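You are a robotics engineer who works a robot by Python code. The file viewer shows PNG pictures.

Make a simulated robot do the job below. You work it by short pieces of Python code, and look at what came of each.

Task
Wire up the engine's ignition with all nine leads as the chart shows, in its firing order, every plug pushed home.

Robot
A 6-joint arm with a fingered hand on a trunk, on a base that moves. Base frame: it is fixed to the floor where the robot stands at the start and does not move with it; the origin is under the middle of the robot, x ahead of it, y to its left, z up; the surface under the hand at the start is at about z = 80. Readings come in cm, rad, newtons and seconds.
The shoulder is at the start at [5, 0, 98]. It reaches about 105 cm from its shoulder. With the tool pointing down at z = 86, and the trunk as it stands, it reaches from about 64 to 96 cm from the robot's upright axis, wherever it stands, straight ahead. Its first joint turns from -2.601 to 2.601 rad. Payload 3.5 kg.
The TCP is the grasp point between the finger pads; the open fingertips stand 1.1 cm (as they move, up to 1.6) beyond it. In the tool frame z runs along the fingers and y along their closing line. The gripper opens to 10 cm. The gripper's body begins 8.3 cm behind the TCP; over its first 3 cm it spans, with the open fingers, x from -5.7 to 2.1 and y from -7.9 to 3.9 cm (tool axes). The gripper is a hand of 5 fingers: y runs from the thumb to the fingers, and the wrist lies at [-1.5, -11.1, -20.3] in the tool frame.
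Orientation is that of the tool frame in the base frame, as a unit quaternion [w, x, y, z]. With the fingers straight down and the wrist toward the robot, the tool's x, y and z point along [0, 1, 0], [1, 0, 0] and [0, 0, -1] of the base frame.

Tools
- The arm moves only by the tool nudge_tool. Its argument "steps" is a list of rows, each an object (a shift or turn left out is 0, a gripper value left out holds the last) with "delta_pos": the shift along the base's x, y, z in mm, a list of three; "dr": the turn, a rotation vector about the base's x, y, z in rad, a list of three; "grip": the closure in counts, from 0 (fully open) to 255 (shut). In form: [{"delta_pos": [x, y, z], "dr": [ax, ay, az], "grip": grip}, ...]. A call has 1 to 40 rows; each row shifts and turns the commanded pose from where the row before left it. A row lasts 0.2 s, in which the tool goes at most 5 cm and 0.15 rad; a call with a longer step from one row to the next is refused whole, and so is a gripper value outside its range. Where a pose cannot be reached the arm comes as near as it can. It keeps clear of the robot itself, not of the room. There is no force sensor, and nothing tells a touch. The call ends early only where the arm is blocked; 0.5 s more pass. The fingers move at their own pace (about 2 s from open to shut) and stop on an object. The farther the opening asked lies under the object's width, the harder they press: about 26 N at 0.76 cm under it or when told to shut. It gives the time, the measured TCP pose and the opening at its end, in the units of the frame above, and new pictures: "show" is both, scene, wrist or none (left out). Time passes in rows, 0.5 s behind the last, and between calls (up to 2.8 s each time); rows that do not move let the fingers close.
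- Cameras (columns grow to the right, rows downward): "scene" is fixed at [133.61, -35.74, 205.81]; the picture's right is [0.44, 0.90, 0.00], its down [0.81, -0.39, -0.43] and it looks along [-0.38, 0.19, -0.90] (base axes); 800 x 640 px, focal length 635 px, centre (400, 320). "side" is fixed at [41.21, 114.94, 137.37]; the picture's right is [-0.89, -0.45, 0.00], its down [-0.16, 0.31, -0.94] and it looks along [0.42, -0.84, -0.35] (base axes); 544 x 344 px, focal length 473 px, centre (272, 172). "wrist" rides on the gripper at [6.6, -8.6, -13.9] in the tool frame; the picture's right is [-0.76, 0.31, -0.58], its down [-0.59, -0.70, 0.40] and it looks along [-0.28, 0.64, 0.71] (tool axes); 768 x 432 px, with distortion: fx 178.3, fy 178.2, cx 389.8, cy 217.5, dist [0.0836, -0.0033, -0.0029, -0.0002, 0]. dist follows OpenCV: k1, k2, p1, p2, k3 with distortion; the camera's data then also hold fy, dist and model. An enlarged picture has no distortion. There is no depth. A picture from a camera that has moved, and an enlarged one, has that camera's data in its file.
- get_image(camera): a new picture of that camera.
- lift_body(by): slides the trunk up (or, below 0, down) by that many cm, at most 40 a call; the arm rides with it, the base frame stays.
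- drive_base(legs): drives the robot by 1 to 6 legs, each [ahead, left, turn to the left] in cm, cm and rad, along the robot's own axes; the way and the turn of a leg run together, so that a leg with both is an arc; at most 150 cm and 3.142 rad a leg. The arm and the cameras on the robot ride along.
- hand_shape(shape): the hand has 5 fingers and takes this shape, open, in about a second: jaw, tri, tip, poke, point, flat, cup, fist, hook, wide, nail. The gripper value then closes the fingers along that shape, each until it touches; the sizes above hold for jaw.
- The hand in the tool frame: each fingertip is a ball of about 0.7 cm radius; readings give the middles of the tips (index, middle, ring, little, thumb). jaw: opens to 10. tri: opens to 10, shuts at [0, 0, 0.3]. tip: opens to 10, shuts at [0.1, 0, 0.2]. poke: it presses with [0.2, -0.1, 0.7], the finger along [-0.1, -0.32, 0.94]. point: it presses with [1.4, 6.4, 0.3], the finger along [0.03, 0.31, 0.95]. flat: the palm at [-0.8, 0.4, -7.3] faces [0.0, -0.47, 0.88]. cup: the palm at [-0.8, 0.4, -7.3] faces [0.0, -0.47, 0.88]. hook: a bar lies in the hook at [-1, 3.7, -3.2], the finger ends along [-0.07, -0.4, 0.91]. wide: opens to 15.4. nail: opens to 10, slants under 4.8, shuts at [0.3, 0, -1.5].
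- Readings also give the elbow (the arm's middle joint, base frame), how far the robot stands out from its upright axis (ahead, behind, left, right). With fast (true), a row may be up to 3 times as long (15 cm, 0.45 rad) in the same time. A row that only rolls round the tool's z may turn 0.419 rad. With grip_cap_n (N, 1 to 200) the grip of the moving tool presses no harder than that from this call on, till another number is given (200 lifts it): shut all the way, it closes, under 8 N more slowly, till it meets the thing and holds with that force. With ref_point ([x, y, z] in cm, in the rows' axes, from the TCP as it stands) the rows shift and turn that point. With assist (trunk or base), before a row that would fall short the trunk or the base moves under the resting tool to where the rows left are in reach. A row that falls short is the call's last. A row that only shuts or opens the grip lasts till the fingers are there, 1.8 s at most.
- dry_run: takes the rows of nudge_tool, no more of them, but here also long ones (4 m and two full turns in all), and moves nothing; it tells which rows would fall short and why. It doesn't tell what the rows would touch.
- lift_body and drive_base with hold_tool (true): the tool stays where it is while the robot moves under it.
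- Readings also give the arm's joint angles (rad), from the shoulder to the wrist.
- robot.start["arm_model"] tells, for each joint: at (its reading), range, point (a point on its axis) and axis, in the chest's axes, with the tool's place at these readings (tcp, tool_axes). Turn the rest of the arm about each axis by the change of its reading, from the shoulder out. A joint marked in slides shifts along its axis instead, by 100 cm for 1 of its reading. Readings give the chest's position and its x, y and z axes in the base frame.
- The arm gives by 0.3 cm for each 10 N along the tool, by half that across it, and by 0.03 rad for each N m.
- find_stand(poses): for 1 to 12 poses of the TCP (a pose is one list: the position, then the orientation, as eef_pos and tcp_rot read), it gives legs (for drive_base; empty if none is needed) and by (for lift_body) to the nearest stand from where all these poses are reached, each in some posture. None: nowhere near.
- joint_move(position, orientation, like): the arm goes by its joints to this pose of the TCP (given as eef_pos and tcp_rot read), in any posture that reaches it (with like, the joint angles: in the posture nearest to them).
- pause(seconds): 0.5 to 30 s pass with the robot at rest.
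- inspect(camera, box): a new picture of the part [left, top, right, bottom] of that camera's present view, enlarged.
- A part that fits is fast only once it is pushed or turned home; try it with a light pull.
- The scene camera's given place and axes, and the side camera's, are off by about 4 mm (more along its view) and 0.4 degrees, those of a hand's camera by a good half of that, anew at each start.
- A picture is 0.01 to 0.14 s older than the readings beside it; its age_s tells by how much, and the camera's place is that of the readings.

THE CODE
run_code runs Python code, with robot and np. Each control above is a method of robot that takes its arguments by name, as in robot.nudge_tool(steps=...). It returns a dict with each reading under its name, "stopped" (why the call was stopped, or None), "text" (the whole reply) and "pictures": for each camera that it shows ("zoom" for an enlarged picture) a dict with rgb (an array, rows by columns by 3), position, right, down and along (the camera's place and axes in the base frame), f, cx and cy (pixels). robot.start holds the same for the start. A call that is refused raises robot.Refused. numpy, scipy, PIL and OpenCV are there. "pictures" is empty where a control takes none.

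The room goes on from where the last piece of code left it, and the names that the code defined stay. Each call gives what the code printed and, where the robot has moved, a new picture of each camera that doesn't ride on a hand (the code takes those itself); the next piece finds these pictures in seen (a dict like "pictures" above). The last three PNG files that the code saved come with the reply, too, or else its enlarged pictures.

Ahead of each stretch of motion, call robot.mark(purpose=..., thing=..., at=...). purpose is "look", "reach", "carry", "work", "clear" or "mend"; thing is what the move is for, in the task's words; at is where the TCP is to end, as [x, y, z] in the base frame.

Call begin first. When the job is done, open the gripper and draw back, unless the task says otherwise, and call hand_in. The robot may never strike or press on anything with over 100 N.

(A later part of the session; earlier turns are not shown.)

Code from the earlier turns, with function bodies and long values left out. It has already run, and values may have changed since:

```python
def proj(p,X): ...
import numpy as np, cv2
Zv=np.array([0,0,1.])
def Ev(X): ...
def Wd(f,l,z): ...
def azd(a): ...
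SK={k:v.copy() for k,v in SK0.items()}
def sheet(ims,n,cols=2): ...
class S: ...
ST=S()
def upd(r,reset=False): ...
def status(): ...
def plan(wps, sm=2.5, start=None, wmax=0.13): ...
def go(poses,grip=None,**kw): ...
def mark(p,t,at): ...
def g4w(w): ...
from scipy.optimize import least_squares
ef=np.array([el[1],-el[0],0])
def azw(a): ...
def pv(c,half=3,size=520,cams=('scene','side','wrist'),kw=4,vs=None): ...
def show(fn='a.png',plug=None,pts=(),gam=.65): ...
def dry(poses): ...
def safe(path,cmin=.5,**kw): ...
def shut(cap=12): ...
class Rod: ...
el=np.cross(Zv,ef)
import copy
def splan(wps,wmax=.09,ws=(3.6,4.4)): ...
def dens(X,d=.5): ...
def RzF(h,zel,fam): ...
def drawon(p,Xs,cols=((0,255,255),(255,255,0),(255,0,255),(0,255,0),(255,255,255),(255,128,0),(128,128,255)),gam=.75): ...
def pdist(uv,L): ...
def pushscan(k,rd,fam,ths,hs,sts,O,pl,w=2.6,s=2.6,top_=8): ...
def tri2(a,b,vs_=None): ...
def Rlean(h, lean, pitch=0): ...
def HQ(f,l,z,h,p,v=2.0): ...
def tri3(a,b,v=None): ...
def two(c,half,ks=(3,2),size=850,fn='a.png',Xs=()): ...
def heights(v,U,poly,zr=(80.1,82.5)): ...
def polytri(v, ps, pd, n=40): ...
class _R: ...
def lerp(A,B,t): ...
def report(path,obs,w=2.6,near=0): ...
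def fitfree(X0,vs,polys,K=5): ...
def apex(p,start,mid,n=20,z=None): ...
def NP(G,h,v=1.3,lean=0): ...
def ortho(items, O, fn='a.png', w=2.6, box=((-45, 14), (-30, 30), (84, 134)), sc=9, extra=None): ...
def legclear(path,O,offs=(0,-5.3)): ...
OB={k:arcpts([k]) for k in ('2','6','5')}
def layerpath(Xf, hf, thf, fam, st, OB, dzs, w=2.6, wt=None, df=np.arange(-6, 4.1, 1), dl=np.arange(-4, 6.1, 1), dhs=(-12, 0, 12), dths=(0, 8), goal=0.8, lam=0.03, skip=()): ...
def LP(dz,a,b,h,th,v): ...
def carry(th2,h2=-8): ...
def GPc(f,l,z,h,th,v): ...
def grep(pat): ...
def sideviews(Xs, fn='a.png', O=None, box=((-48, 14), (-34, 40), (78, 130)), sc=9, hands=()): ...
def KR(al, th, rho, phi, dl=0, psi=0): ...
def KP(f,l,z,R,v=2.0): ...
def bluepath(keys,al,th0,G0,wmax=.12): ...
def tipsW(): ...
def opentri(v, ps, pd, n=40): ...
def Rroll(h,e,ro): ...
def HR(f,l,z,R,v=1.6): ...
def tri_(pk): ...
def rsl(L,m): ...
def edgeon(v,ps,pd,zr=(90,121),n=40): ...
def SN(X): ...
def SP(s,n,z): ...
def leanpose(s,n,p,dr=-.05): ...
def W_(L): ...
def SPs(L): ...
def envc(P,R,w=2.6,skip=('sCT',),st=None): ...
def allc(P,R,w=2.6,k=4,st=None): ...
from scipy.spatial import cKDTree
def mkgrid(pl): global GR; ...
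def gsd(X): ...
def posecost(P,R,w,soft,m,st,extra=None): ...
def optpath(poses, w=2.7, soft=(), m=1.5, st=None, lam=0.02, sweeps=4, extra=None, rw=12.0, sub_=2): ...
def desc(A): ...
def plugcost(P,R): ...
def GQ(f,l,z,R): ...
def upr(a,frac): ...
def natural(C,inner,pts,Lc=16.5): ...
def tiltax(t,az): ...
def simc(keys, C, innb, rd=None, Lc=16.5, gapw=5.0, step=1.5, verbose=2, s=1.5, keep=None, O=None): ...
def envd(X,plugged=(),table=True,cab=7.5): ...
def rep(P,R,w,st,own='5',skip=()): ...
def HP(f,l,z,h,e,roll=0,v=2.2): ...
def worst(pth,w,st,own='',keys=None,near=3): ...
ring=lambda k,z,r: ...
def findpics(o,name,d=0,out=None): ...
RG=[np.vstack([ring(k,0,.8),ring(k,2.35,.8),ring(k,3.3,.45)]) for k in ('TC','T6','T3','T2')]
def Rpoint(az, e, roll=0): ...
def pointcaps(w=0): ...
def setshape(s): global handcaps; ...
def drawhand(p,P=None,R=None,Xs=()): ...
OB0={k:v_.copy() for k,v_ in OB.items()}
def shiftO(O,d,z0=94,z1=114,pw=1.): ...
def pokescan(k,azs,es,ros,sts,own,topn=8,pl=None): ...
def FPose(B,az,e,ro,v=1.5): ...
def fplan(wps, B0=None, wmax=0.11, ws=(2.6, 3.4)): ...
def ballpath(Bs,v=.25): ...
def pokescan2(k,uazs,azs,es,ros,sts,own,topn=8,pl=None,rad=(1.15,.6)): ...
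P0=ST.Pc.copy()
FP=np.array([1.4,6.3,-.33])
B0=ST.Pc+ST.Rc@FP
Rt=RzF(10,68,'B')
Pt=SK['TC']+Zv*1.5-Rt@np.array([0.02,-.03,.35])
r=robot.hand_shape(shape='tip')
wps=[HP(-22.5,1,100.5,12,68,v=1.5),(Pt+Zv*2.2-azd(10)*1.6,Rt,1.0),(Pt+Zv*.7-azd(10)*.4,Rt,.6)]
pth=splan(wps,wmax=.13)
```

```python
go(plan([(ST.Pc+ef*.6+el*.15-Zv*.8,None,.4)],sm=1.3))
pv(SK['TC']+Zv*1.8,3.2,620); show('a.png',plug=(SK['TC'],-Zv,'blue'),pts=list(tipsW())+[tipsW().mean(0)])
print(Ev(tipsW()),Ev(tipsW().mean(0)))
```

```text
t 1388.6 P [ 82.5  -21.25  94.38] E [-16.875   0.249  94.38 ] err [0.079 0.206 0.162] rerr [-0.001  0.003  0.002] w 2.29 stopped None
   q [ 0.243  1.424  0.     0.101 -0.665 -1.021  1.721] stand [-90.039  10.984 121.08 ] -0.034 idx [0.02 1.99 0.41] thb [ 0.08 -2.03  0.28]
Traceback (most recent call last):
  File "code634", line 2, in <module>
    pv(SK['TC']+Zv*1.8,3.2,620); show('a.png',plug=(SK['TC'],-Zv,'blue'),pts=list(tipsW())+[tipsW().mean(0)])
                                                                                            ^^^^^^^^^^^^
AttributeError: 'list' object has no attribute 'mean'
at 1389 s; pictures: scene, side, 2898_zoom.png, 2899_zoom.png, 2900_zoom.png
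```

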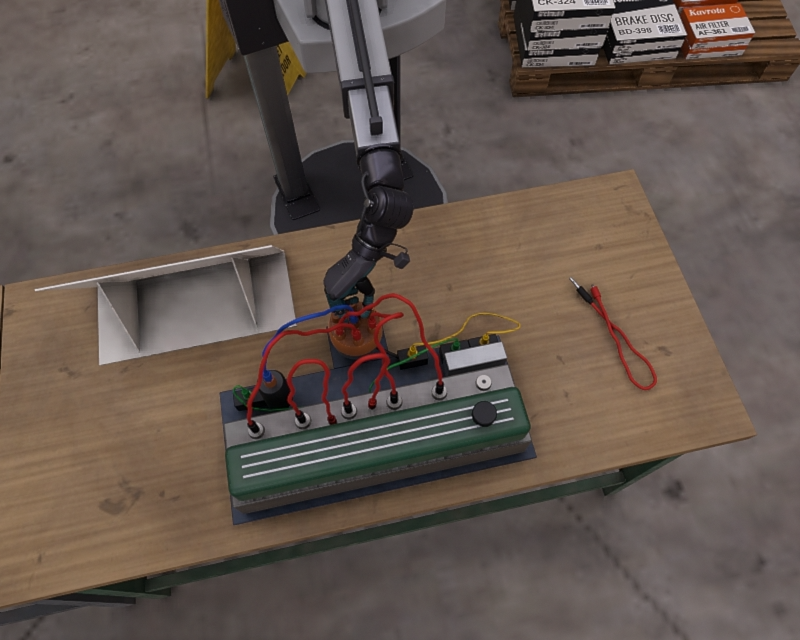

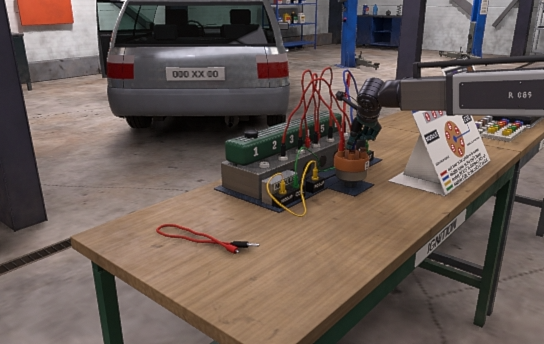

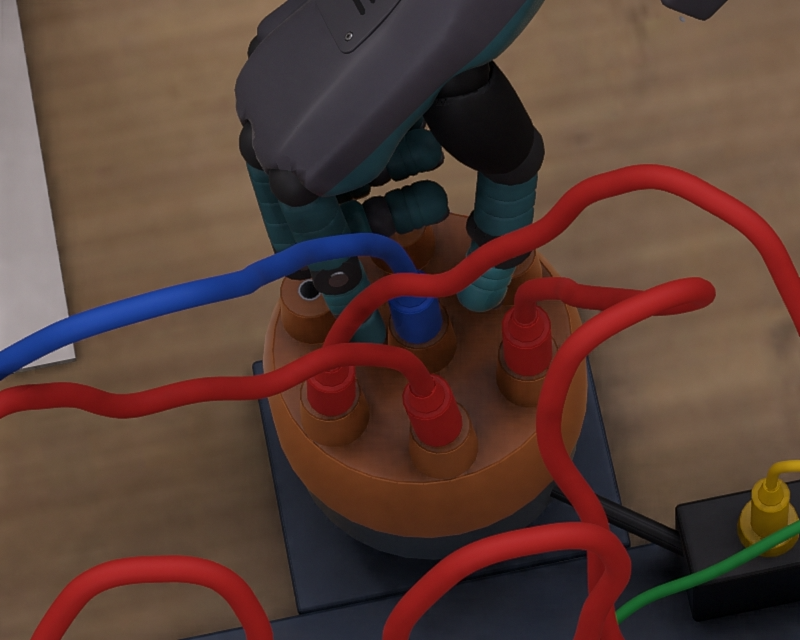

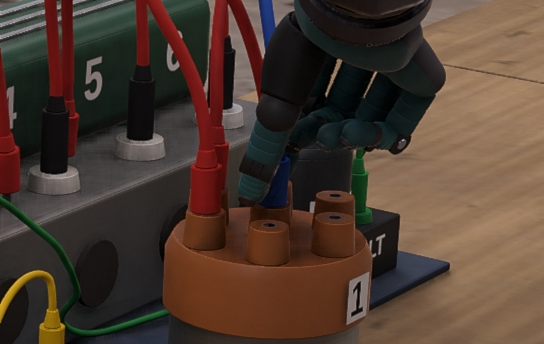

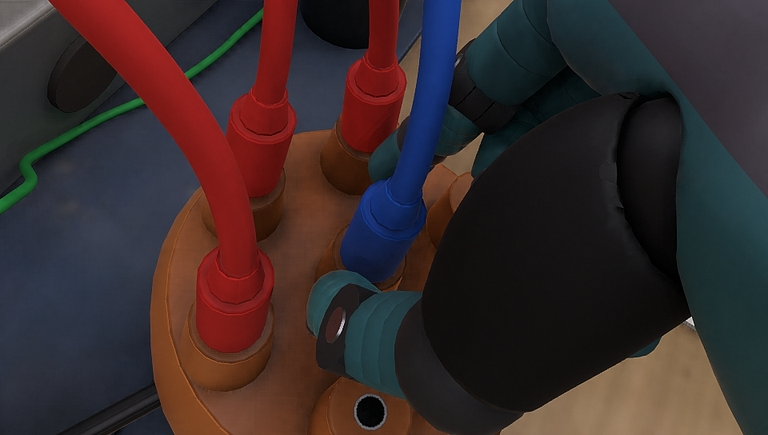

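```python
T_=np.array(tipsW()); show('a.png',plug=(SK['TC'],-Zv,'blue'),pts=list(T_)+[T_.mean(0),SK['TC']+Zv*1.5])
print(Ev(T_),Ev(T_.mean(0)))
```

```text
[[-16.389  -1.9    93.846]
 [-17.08    2.06   93.989]] [[-16.734   0.08   93.917]]
at 1389 s; pictures: a.png
```

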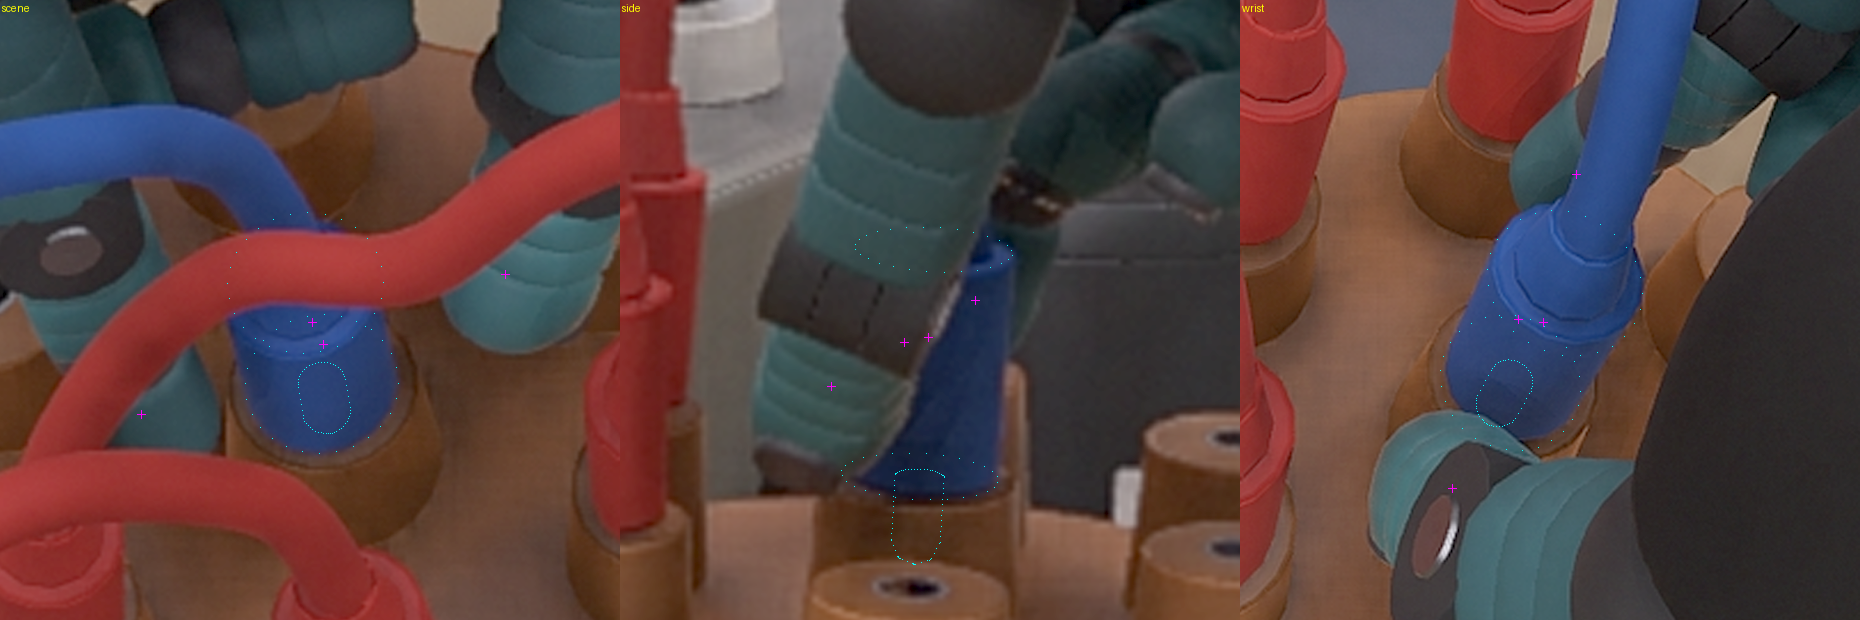

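```python
go(plan([(ST.Pc-ef*.27-el*.04+Zv*.1,None,.3)],sm=1))
mark('work','blue plug in the centre tower',ST.Pc)
shut(10); shut(200)
P0=ST.Pc.copy(); z0=ST.P[2]
pv(SK['TC']+Zv*1.8,3.2,620); show('a.png',plug=(SK['TC'],-Zv,'blue'),pts=list(tipsW()))
```

```text
t 1389.4 P [ 81.98 -21.23  94.39] E [-17.385   0.147  94.39 ] err [-0.169  0.202  0.072] rerr [-0.     0.003  0.   ] w 2.29 stopped None
   q [ 0.246  1.426  0.     0.098 -0.663 -1.021  1.717] stand [-90.037  10.974 121.08 ] -0.034 idx [0.02 1.99 0.41] thb [ 0.08 -2.03  0.28]
t 1391.5 P [ 82.1  -21.26  94.56] E [-17.261   0.146  94.56 ] err [-0.049  0.172  0.242] rerr [-0.001  0.003  0.002] w 0.89 stopped None
   q [ 0.246  1.426  0.     0.098 -0.661 -1.021  1.717] stand [-90.051  10.991 121.09 ] -0.034 idx [0.06 1.32 0.36] thb [-0.03 -1.16  0.25]
t 1392.2 P [ 82.09 -21.23  94.54] E [-17.278   0.173  94.54 ] err [-0.059  0.202  0.222] rerr [-0.001  0.003  0.002] w 0.71 stopped None
   q [ 0.244  1.426  0.     0.098 -0.661 -1.021  1.717] stand [-90.054  11.001 121.08 ] -0.034 idx [0.06 1.32 0.36] thb [-0.06 -1.02  0.33]
at 1392 s; pictures: scene, side, a.png
```

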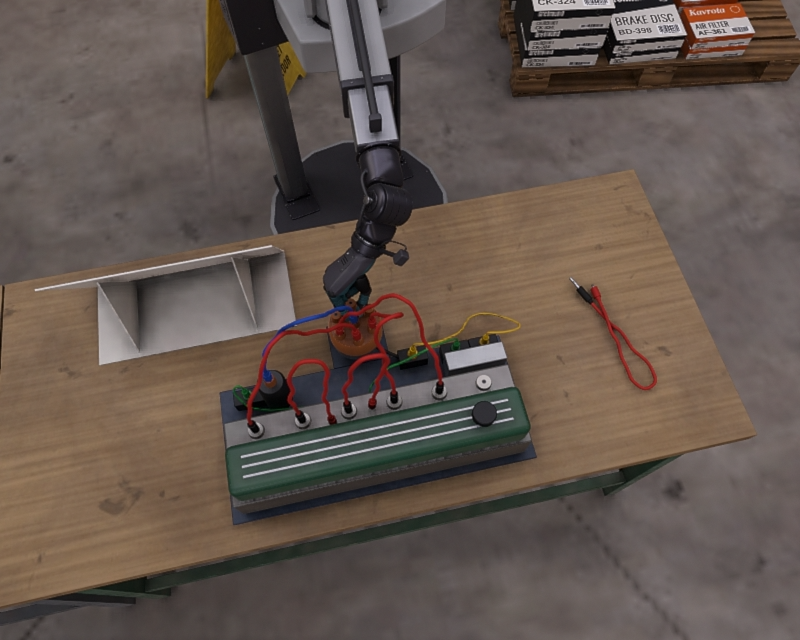

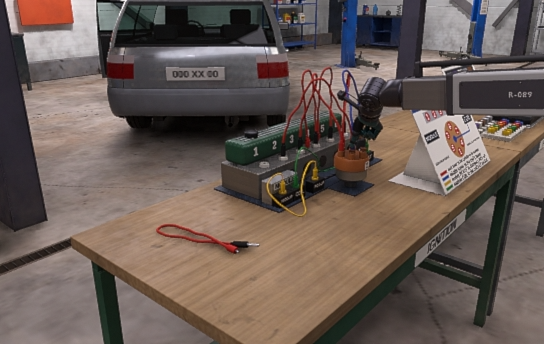

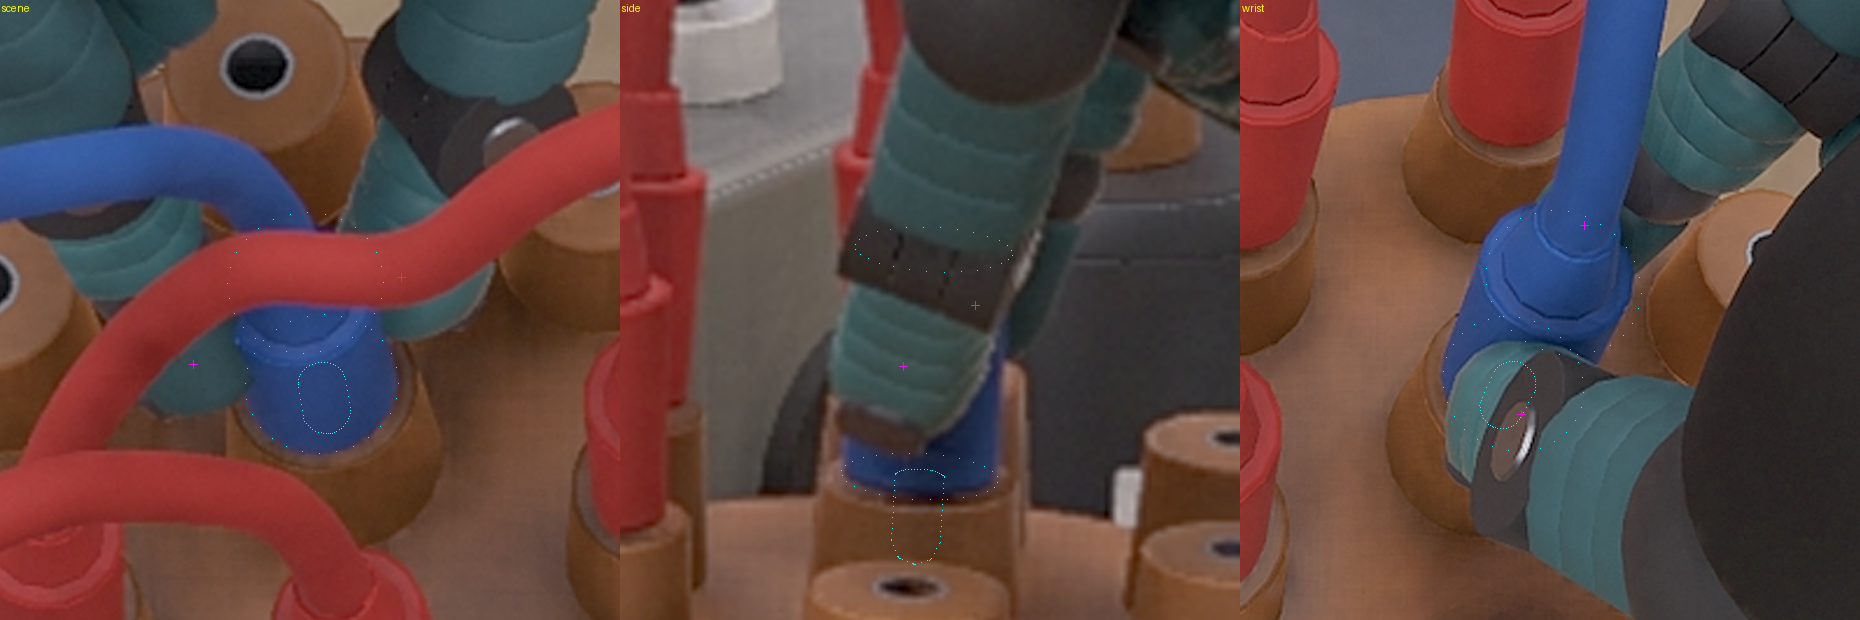

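```python
go(plan([(P0+Zv*.6,None,.2)],sm=1))
print('rose',ST.P[2]-z0)
pv(SK['TC']+Zv*1.8,3.2,620); show('a.png',plug=(SK['TC'],-Zv,'blue'),pts=list(tipsW()))
```

```text
t 1393.3 P [ 82.11 -21.18  94.66] E [-17.27    0.226  94.66 ] err [-0.039  0.252 -0.258] rerr [-0.     0.008  0.001] w 0.62 stopped None
   q [ 0.246  1.429  0.     0.098 -0.658 -1.026  1.714] stand [-90.041  11.035 121.17 ] -0.034 idx [0.1  1.26 0.35] thb [-0.06 -1.02  0.33]
rose 0.11999999999999034
at 1393 s; pictures: scene, side, a.png
```

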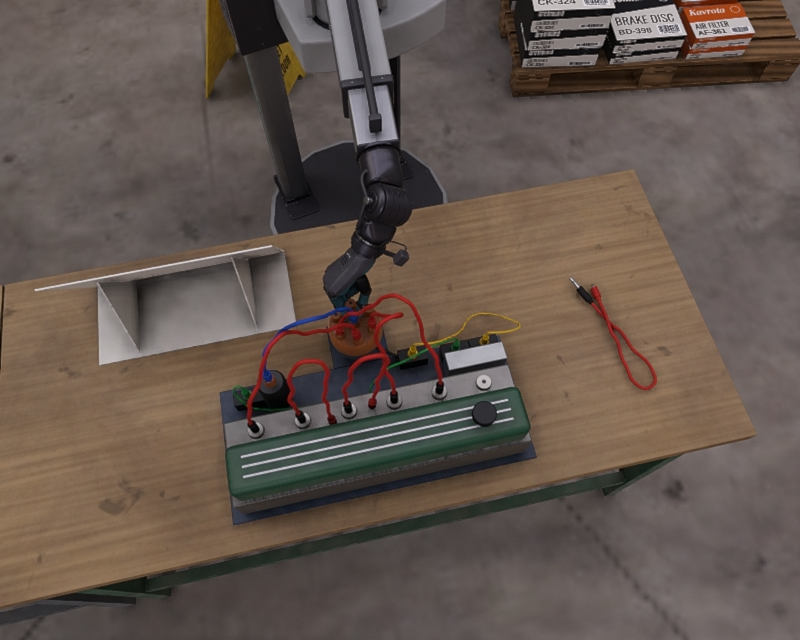

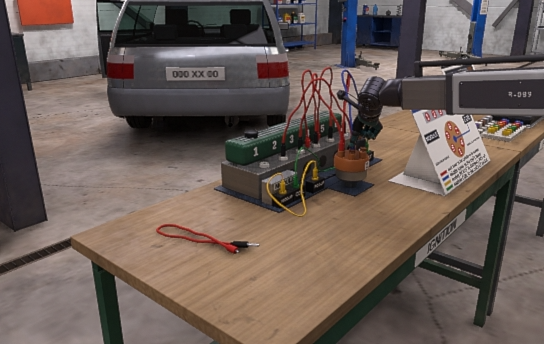

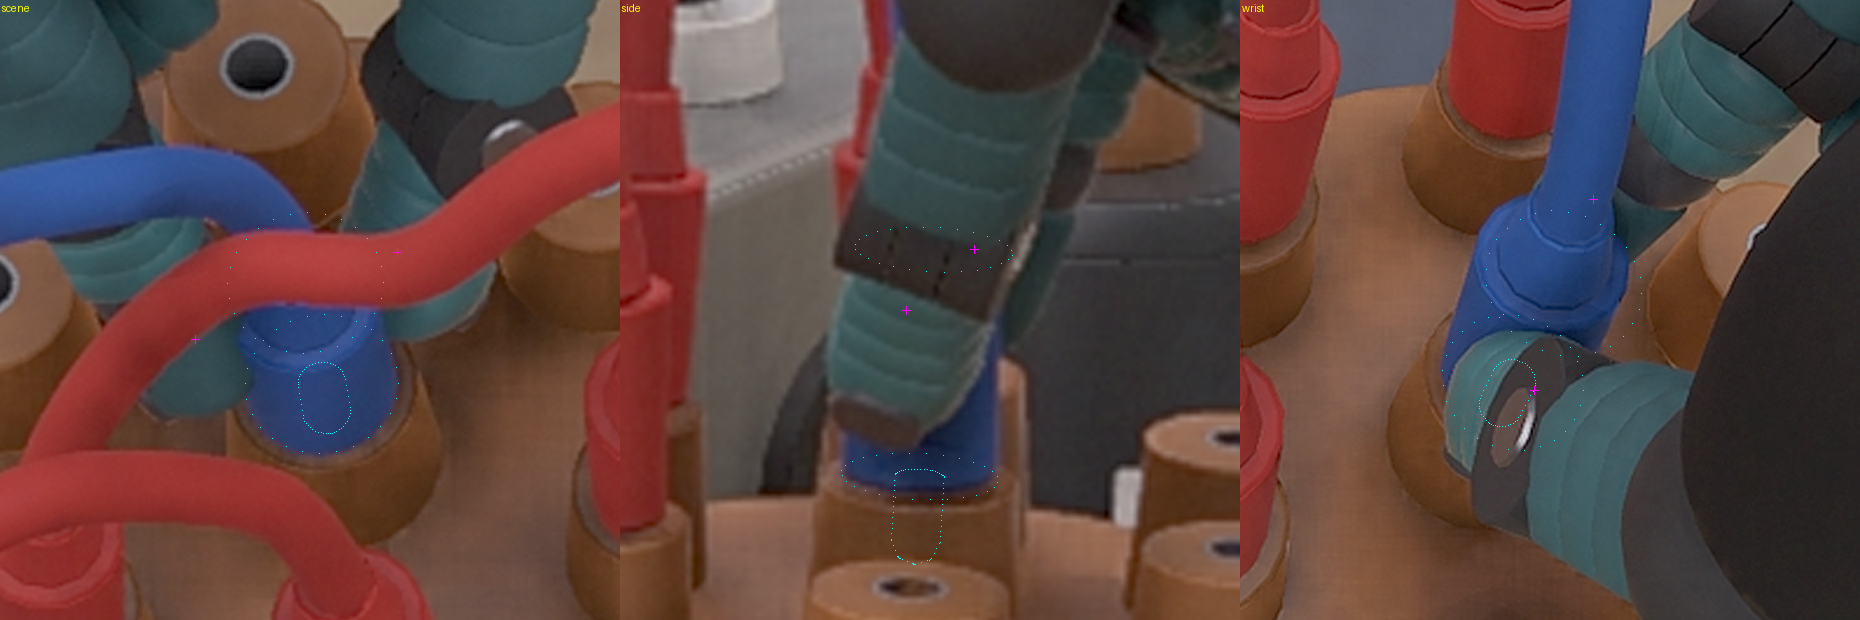

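```python
go(plan([(P0-Zv*.4-ef*.06,None,.3),(P0-Zv*.4-ef*.06,None,.3),(P0+Zv*.05-ef*.05,None,.3)],sm=1))
mark('clear','blue plug in the centre tower',ST.Pc+Zv*3.5-azd(10)*2.6)
go([(ST.Pc,ST.Rc)],grip=g4w(2.4))
pth=splan([(ST.Pc+Zv*1.2-azd(10)*1.0,None,.6),(ST.Pc+Zv*4.5-azd(10)*2.8,None,1.2)],ws=(1.8,2.4))
go(pth)
c=SK['TC']+Zv*1.5+ef*1
two(c,5.5,ks=(6,6),size=700,Xs=RG,fn='b.png')
v=two(Wd(-7,-4,104),20,ks=(2,2),size=950,Xs=[OB[k][::2] for k in '6b2354'])
```

```text
t 1394.6 P [ 81.97 -21.2   94.48] E [-17.402   0.174  94.48 ] err [-0.13   0.22   0.112] rerr [-0.003  0.004  0.002] w 0.66 stopped None
   q [ 0.244  1.426  0.     0.098 -0.661 -1.021  1.719] stand [-90.091  10.94  121.01 ] -0.034 idx [0.17 1.41 0.24] thb [ 0.08 -1.    0.32]
t 1396.3 P [ 82.01 -21.29  94.39] E [-17.342   0.096  94.39 ] err [-0.09   0.13   0.022] rerr [-0.003  0.004  0.002] w 2.32 stopped None
   q [ 0.244  1.424  0.     0.098 -0.663 -1.021  1.719] stand [-90.054  10.918 121.01 ] -0.034 idx [-0.06  1.9   0.36] thb [ 0.03 -1.99  0.31]
t 1398.8 P [ 79.21 -21.21  98.97] E [-20.083  -0.482  98.97 ] err [-0.095  0.038  0.102] rerr [-0.003  0.004  0.002] w 2.33 stopped None
   q [ 0.258  1.499  0.     0.065 -0.632 -1.072  1.655] stand [-90.064  10.916 121.01 ] -0.034 idx [0.16 1.91 0.45] thb [ 0.03 -1.99  0.31]
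at 1399 s; pictures: scene, side, b.png, a.png
```

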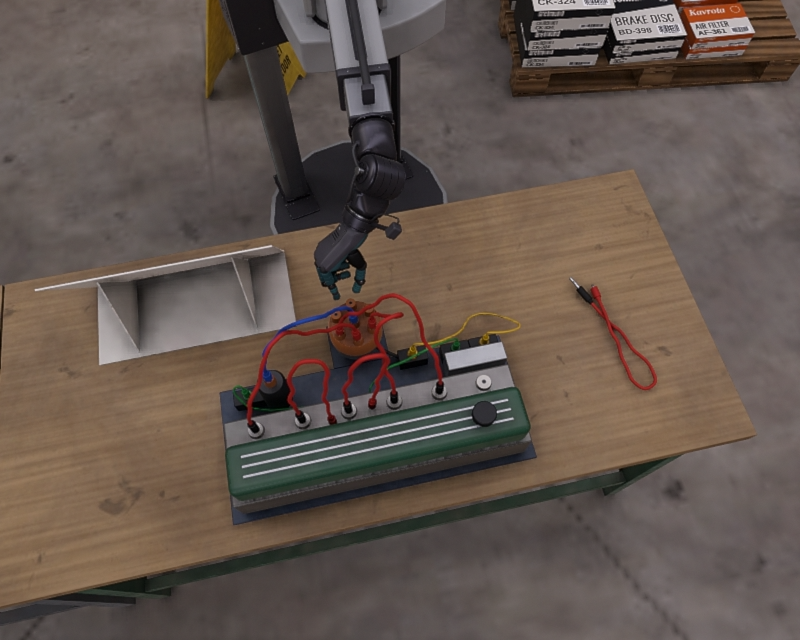

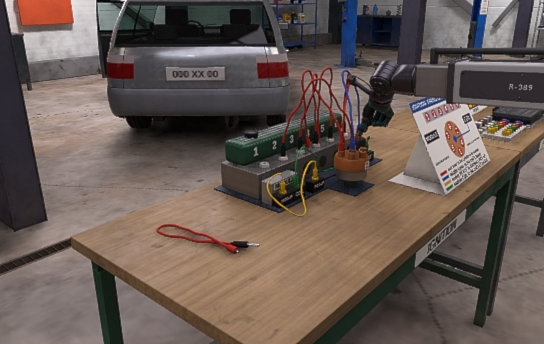

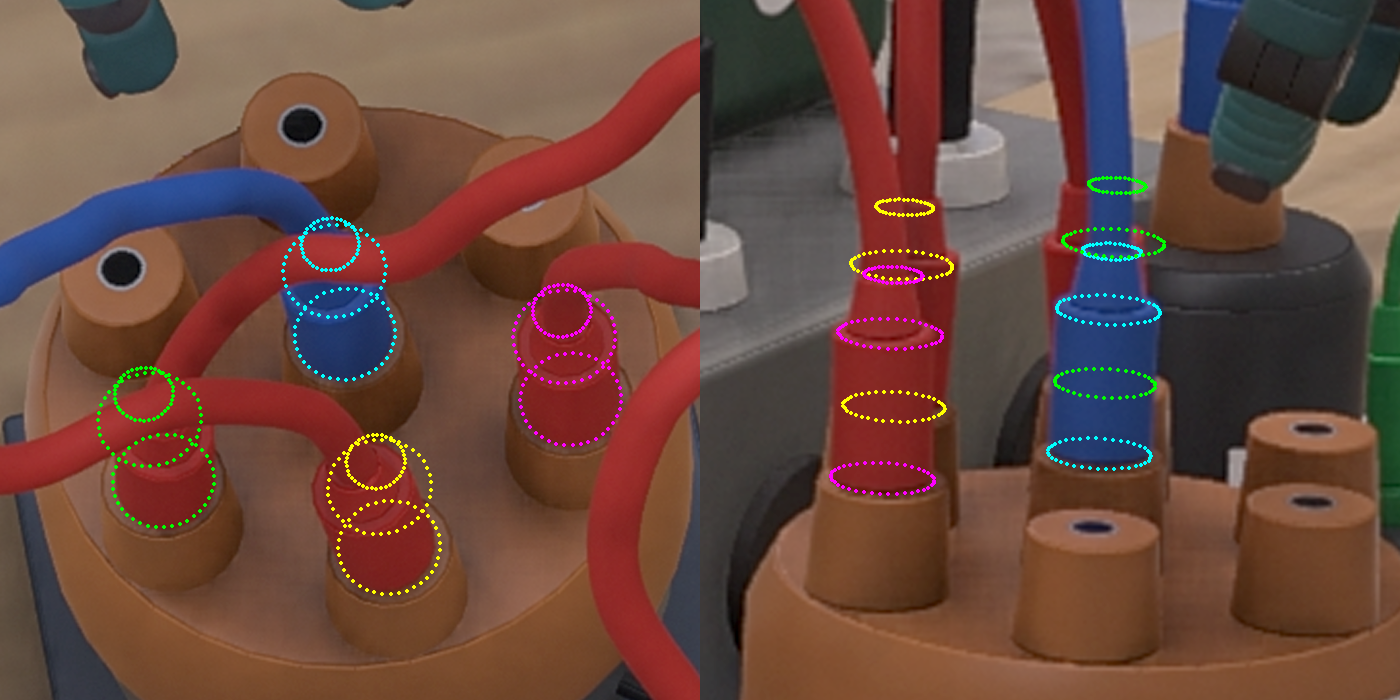

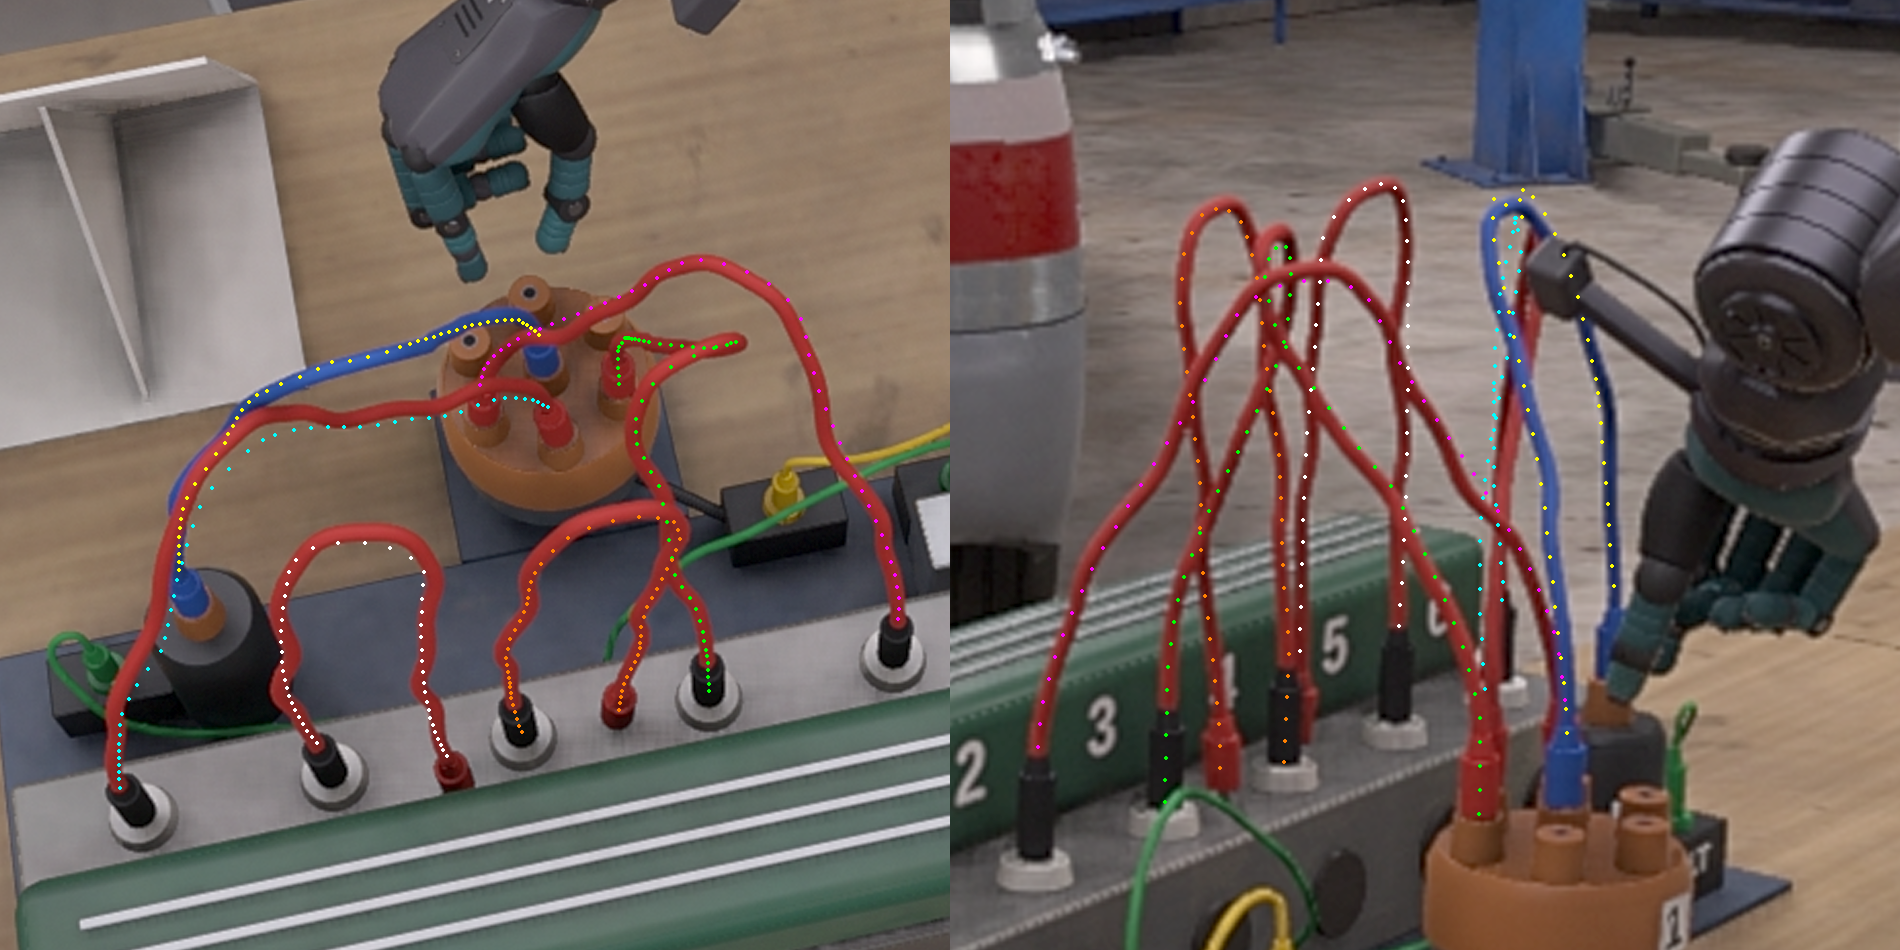

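```python
code='''
def pdist(U,L):
    L=np.array(L,float); A=L[:-1]; D=L[1:]-A; t=np.clip(((U[:,None]-A)*D).sum(2)/(D*D).sum(1),0,1); Q=A+t[...,None]*D; d=np.linalg.norm(U[:,None]-Q,axis=2); j=d.argmin(1); i=np.arange(len(U))
    return U-Q[i,j]
def refit(O,vs,Ls,nc=12,reg=.12,sm=.5):
    from scipy.interpolate import CubicSpline
    s=np.r_[0,np.cumsum(np.linalg.norm(np.diff(O,axis=0),axis=1))]; k=np.linspace(0,s[-1],nc+2); Bm=CubicSpline(k,np.eye(nc+2))(s)[:,1:-1]; L0=np.diff(s)
    def res(x):
        D=x.reshape(nc,3); X=O+Bm@D; r=[reg*x,sm*np.diff(np.vstack([[0,0,0],D,[0,0,0]]),2,axis=0).ravel()*.4,2*(np.linalg.norm(np.diff(X,axis=0),axis=1)-L0)]
        for p,L in zip(vs,Ls):
            if L is None: continue
            sc=p['f']/((O.mean(0)-p['position'])@p['along']); r.append((pdist(proj(p,X[::2]),L)/sc).ravel()*1.5)
        return np.concatenate(r)
    x=least_squares(res,np.zeros(3*nc),loss='soft_l1',f_scale=.4).x; return O+Bm@x.reshape(nc,3)
def sd(L,off=950): return [(u-off,w) for u,w in L]
def rechain(O,n=3):
    from scipy.ndimage import gaussian_filter1d
    X=gaussian_filter1d(O,n,axis=0,mode='nearest'); X[:3]=O[:3]; X[-3:]=O[-3:]; return X
'''
open('lib49.py','w').write(code); exec(code)
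s6=[(122,790),(115,740),(122,690),(145,645),(162,600),(172,530),(190,485),(225,440),(262,415),(300,413),(340,420),(385,413),(440,405),(480,390),(515,383),(540,392),(553,412)]
d6=sd([(1495,700),(1493,620),(1497,540),(1505,450),(1516,360),(1526,280),(1535,228),(1541,245),(1530,350),(1510,480),(1506,600)])
sb=[(543,345),(535,325),(512,314),(480,318),(440,337),(380,353),(320,370),(275,390),(240,412),(222,437),(195,470),(177,500),(176,530),(185,575)]
db=sd([(1566,735),(1557,640),(1550,560),(1550,490),(1538,420),(1520,360),(1497,290),(1488,240),(1495,215),(1520,205),(1545,225),(1570,280),(1592,340),(1606,400),(1610,480),(1611,610)])
OB['6']=refit(shiftO(OB0['6'],ef*.6-el*.8),v,[s6,d6]); OB['b']=refit(rechain(OB['b']),v,[sb,db])
TR={k:cKDTree(OB[k]) for k in OB}
for k in '6b': print(k,[tuple(np.round(e,1).tolist()) for e in Ev(OB[k])[::6]])
sheet([drawon(p,[OB[k][::2] for k in '6b']) for p in v],'a.png',2)
```

```text
6 [(-0.0, -22.0, 93.9), (-0.5, -21.4, 96.7), (-0.5, -20.8, 99.7), (-1.0, -20.1, 102.5), (-2.1, -18.5, 104.7), (-3.1, -17.2, 107.0), (-3.8, -16.3, 109.7), (-4.9, -15.0, 111.9), (-6.4, -12.9, 113.3), (-7.7, -11.1, 112.1), (-8.4, -9.6, 109.7), (-9.1, -7.7, 107.3), (-9.9, -5.6, 105.4), (-11.0, -3.5, 103.5), (-12.1, -1.8, 101.2), (-12.8, -0.7, 98.5)]
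b [(-17.0, 0.0, 95.5), (-16.2, -0.3, 98.5), (-15.3, -1.0, 101.3), (-14.2, -2.3, 103.9), (-12.7, -3.6, 106.4), (-11.2, -4.4, 109.0), (-9.8, -4.7, 111.9), (-8.5, -5.7, 114.2), (-8.1, -7.7, 114.7), (-7.9, -9.8, 114.4), (-8.4, -11.6, 112.3), (-8.8, -13.1, 109.7), (-9.0, -14.5, 107.1), (-8.6, -16.1, 104.6), (-8.4, -16.9, 101.8), (-8.4, -17.3, 98.8)]
at 1399 s; pictures: a.png
```

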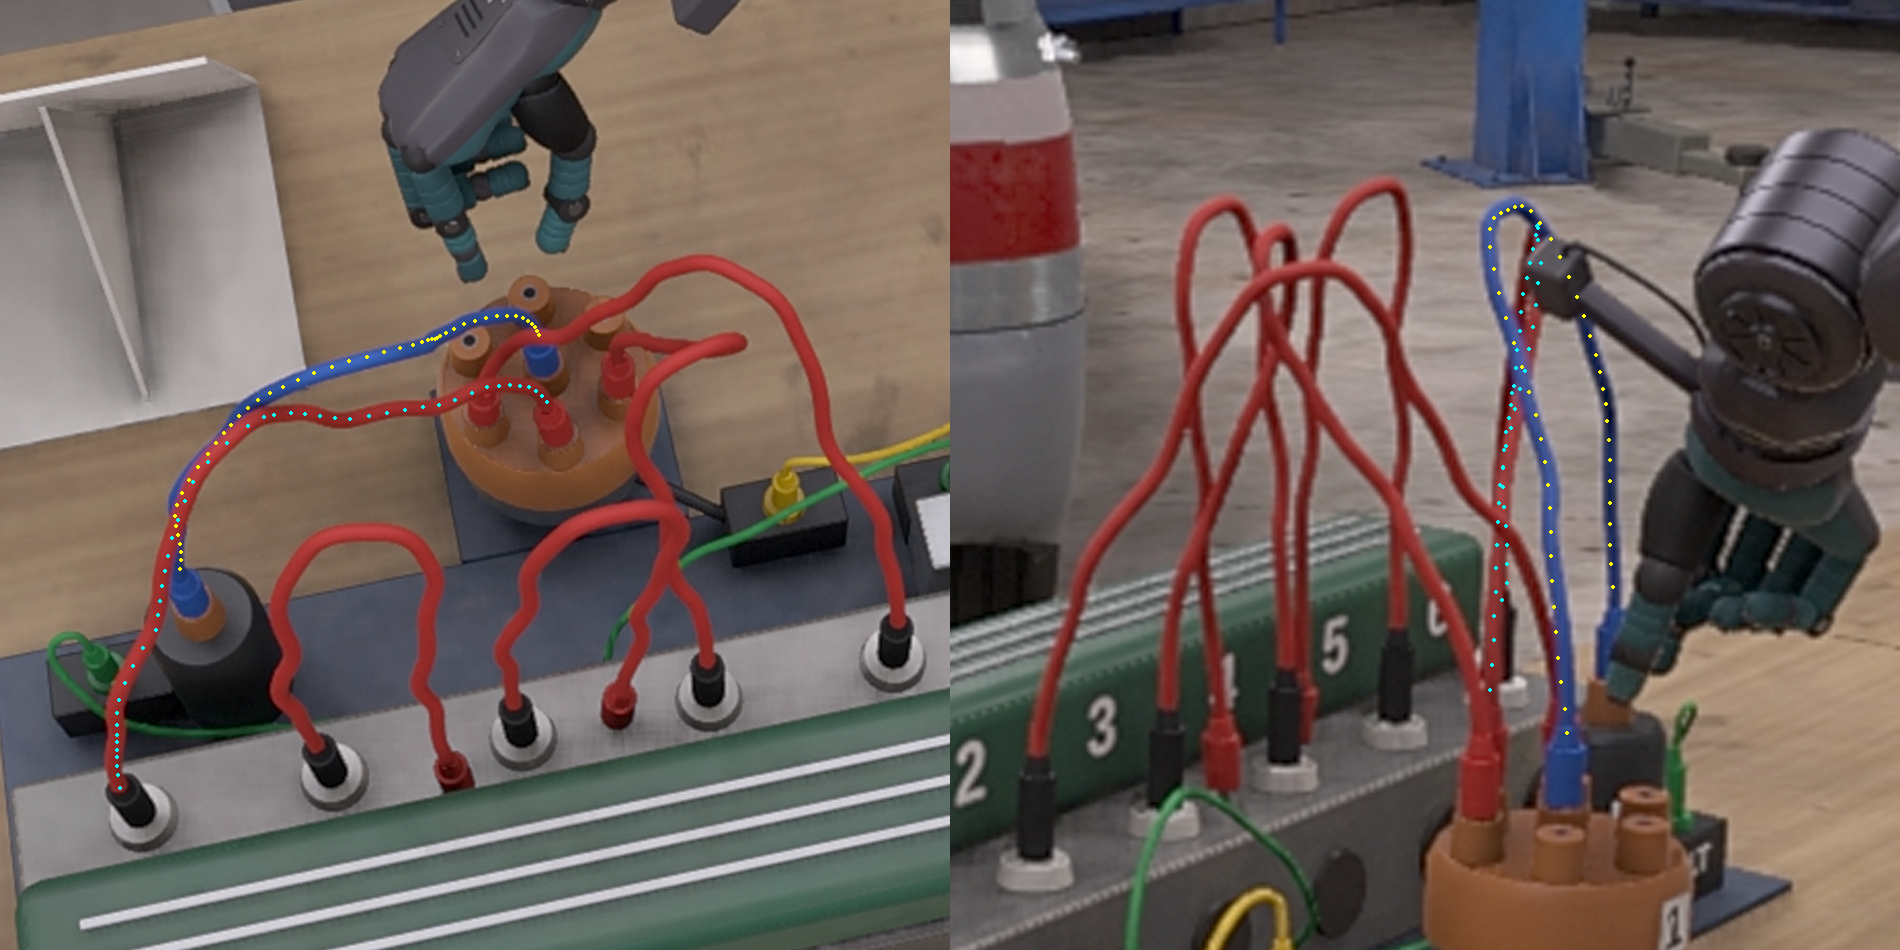

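```python
def footsim(C,innb,pts,Lc=16.5,gapw=5.,rd=None,verbose=True):
    rd=copy.deepcopy(rd) if rd is not None else Rod('black',Lc=Lc,gapw=gapw)
    rd.sdf=lambda X,pl:np.where((np.linalg.norm(X-SK[C],axis=1)<5.2)|(np.arange(len(X))%(rd.n+1)>=rd.n-1),9,gsd(X))
    cur=None; out=[]
    for p in pts:
        p=np.array(p,float); L=[p] if cur is None else [cur+(p-cur)*t for t in np.linspace(0,1,max(2,int(np.linalg.norm(p-cur)/1.)))[1:]]
        for q in L: rd.settle2(SK[C],-Zv,azd(innb),it=25,mu=0,pin=Wd(*q),sp=-.7)
        rd.settle2(SK[C],-Zv,azd(innb),it=80,mu=0,pin=Wd(*p),sp=-.7); cur=p
        n=rd.n; u_=-.7/rd.L[-2]; Fo=3000*(Wd(*p)-(rd.X[n-1]*(1-u_)+rd.X[n-2]*u_)); a=rd.Rs[-2][:,0]
        if verbose: print(p,'tilt %.0f toward az %.0f'%(np.degrees(np.arccos(-a[2])),azw(-a)+13.7),'force',np.round([Fo@ef,Fo@el,Fo[2]]),'mu %.2f'%(np.hypot(*Fo[:2])/Fo[2]),'top',Ev(rd.X[rd.X[:,2].argmax()])[0].round(0),'inner az %.0f'%(azw(rd.Rs[-2][:,1])+13.7),'d6 %.1f db %.1f'%tuple(TR[k].query(dens(rd.X))[0].min() for k in '6b'))
        out.append(rd.X.copy())
    return rd,out
Xs=[]
for tgt in ((5.5,-8,96.5),(8,-8,96.5),(11,-8,96.5),(6,-3,96.5),(10,-2,96.5),(11,-13,96.5)):
    rd,o=footsim('C5',80,[(1.7,-7.6,89.15),(2.5,-7.6,96.8),tgt],verbose=False); rd,o=footsim('C5',80,[tgt],rd=rd); Xs+=o
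sideviews(Xs,O=np.vstack([OB[k] for k in '6234b']),box=((-22,20),(-36,14),(84,122)),sc=12)
```

```text
[ 5.5 -8.  96.5] tilt 66 toward az 189 force [-24.  -9.  30.] mu 0.86 top [-14. -15. 109.] inner az -79 d6 4.0 db 0.6
[ 8.  -8.  96.5] tilt 68 toward az 178 force [-12.   0.  23.] mu 0.54 top [-12. -10. 109.] inner az -85 d6 0.6 db 1.7
[11.  -8.  96.5] tilt 68 toward az 170 force [-2.  3. 18.] mu 0.20 top [ -9.  -7. 110.] inner az -90 d6 1.1 db 1.4
[ 6.  -3.  96.5] tilt 58 toward az -153 force [-6. -1. 21.] mu 0.31 top [-11. -12. 112.] inner az -70 d6 0.6 db 1.8
[10.  -2.  96.5] tilt 63 toward az -166 force [-0.  4. 17.] mu 0.24 top [ -9.  -8. 111.] inner az -74 d6 0.4 db 1.7
[ 11.  -13.   96.5] tilt 72 toward az 148 force [-0.  3. 18.] mu 0.16 top [ -7.  -4. 109.] inner az -106 d6 3.9 db 3.7
at 1399 s; pictures: a.png
```

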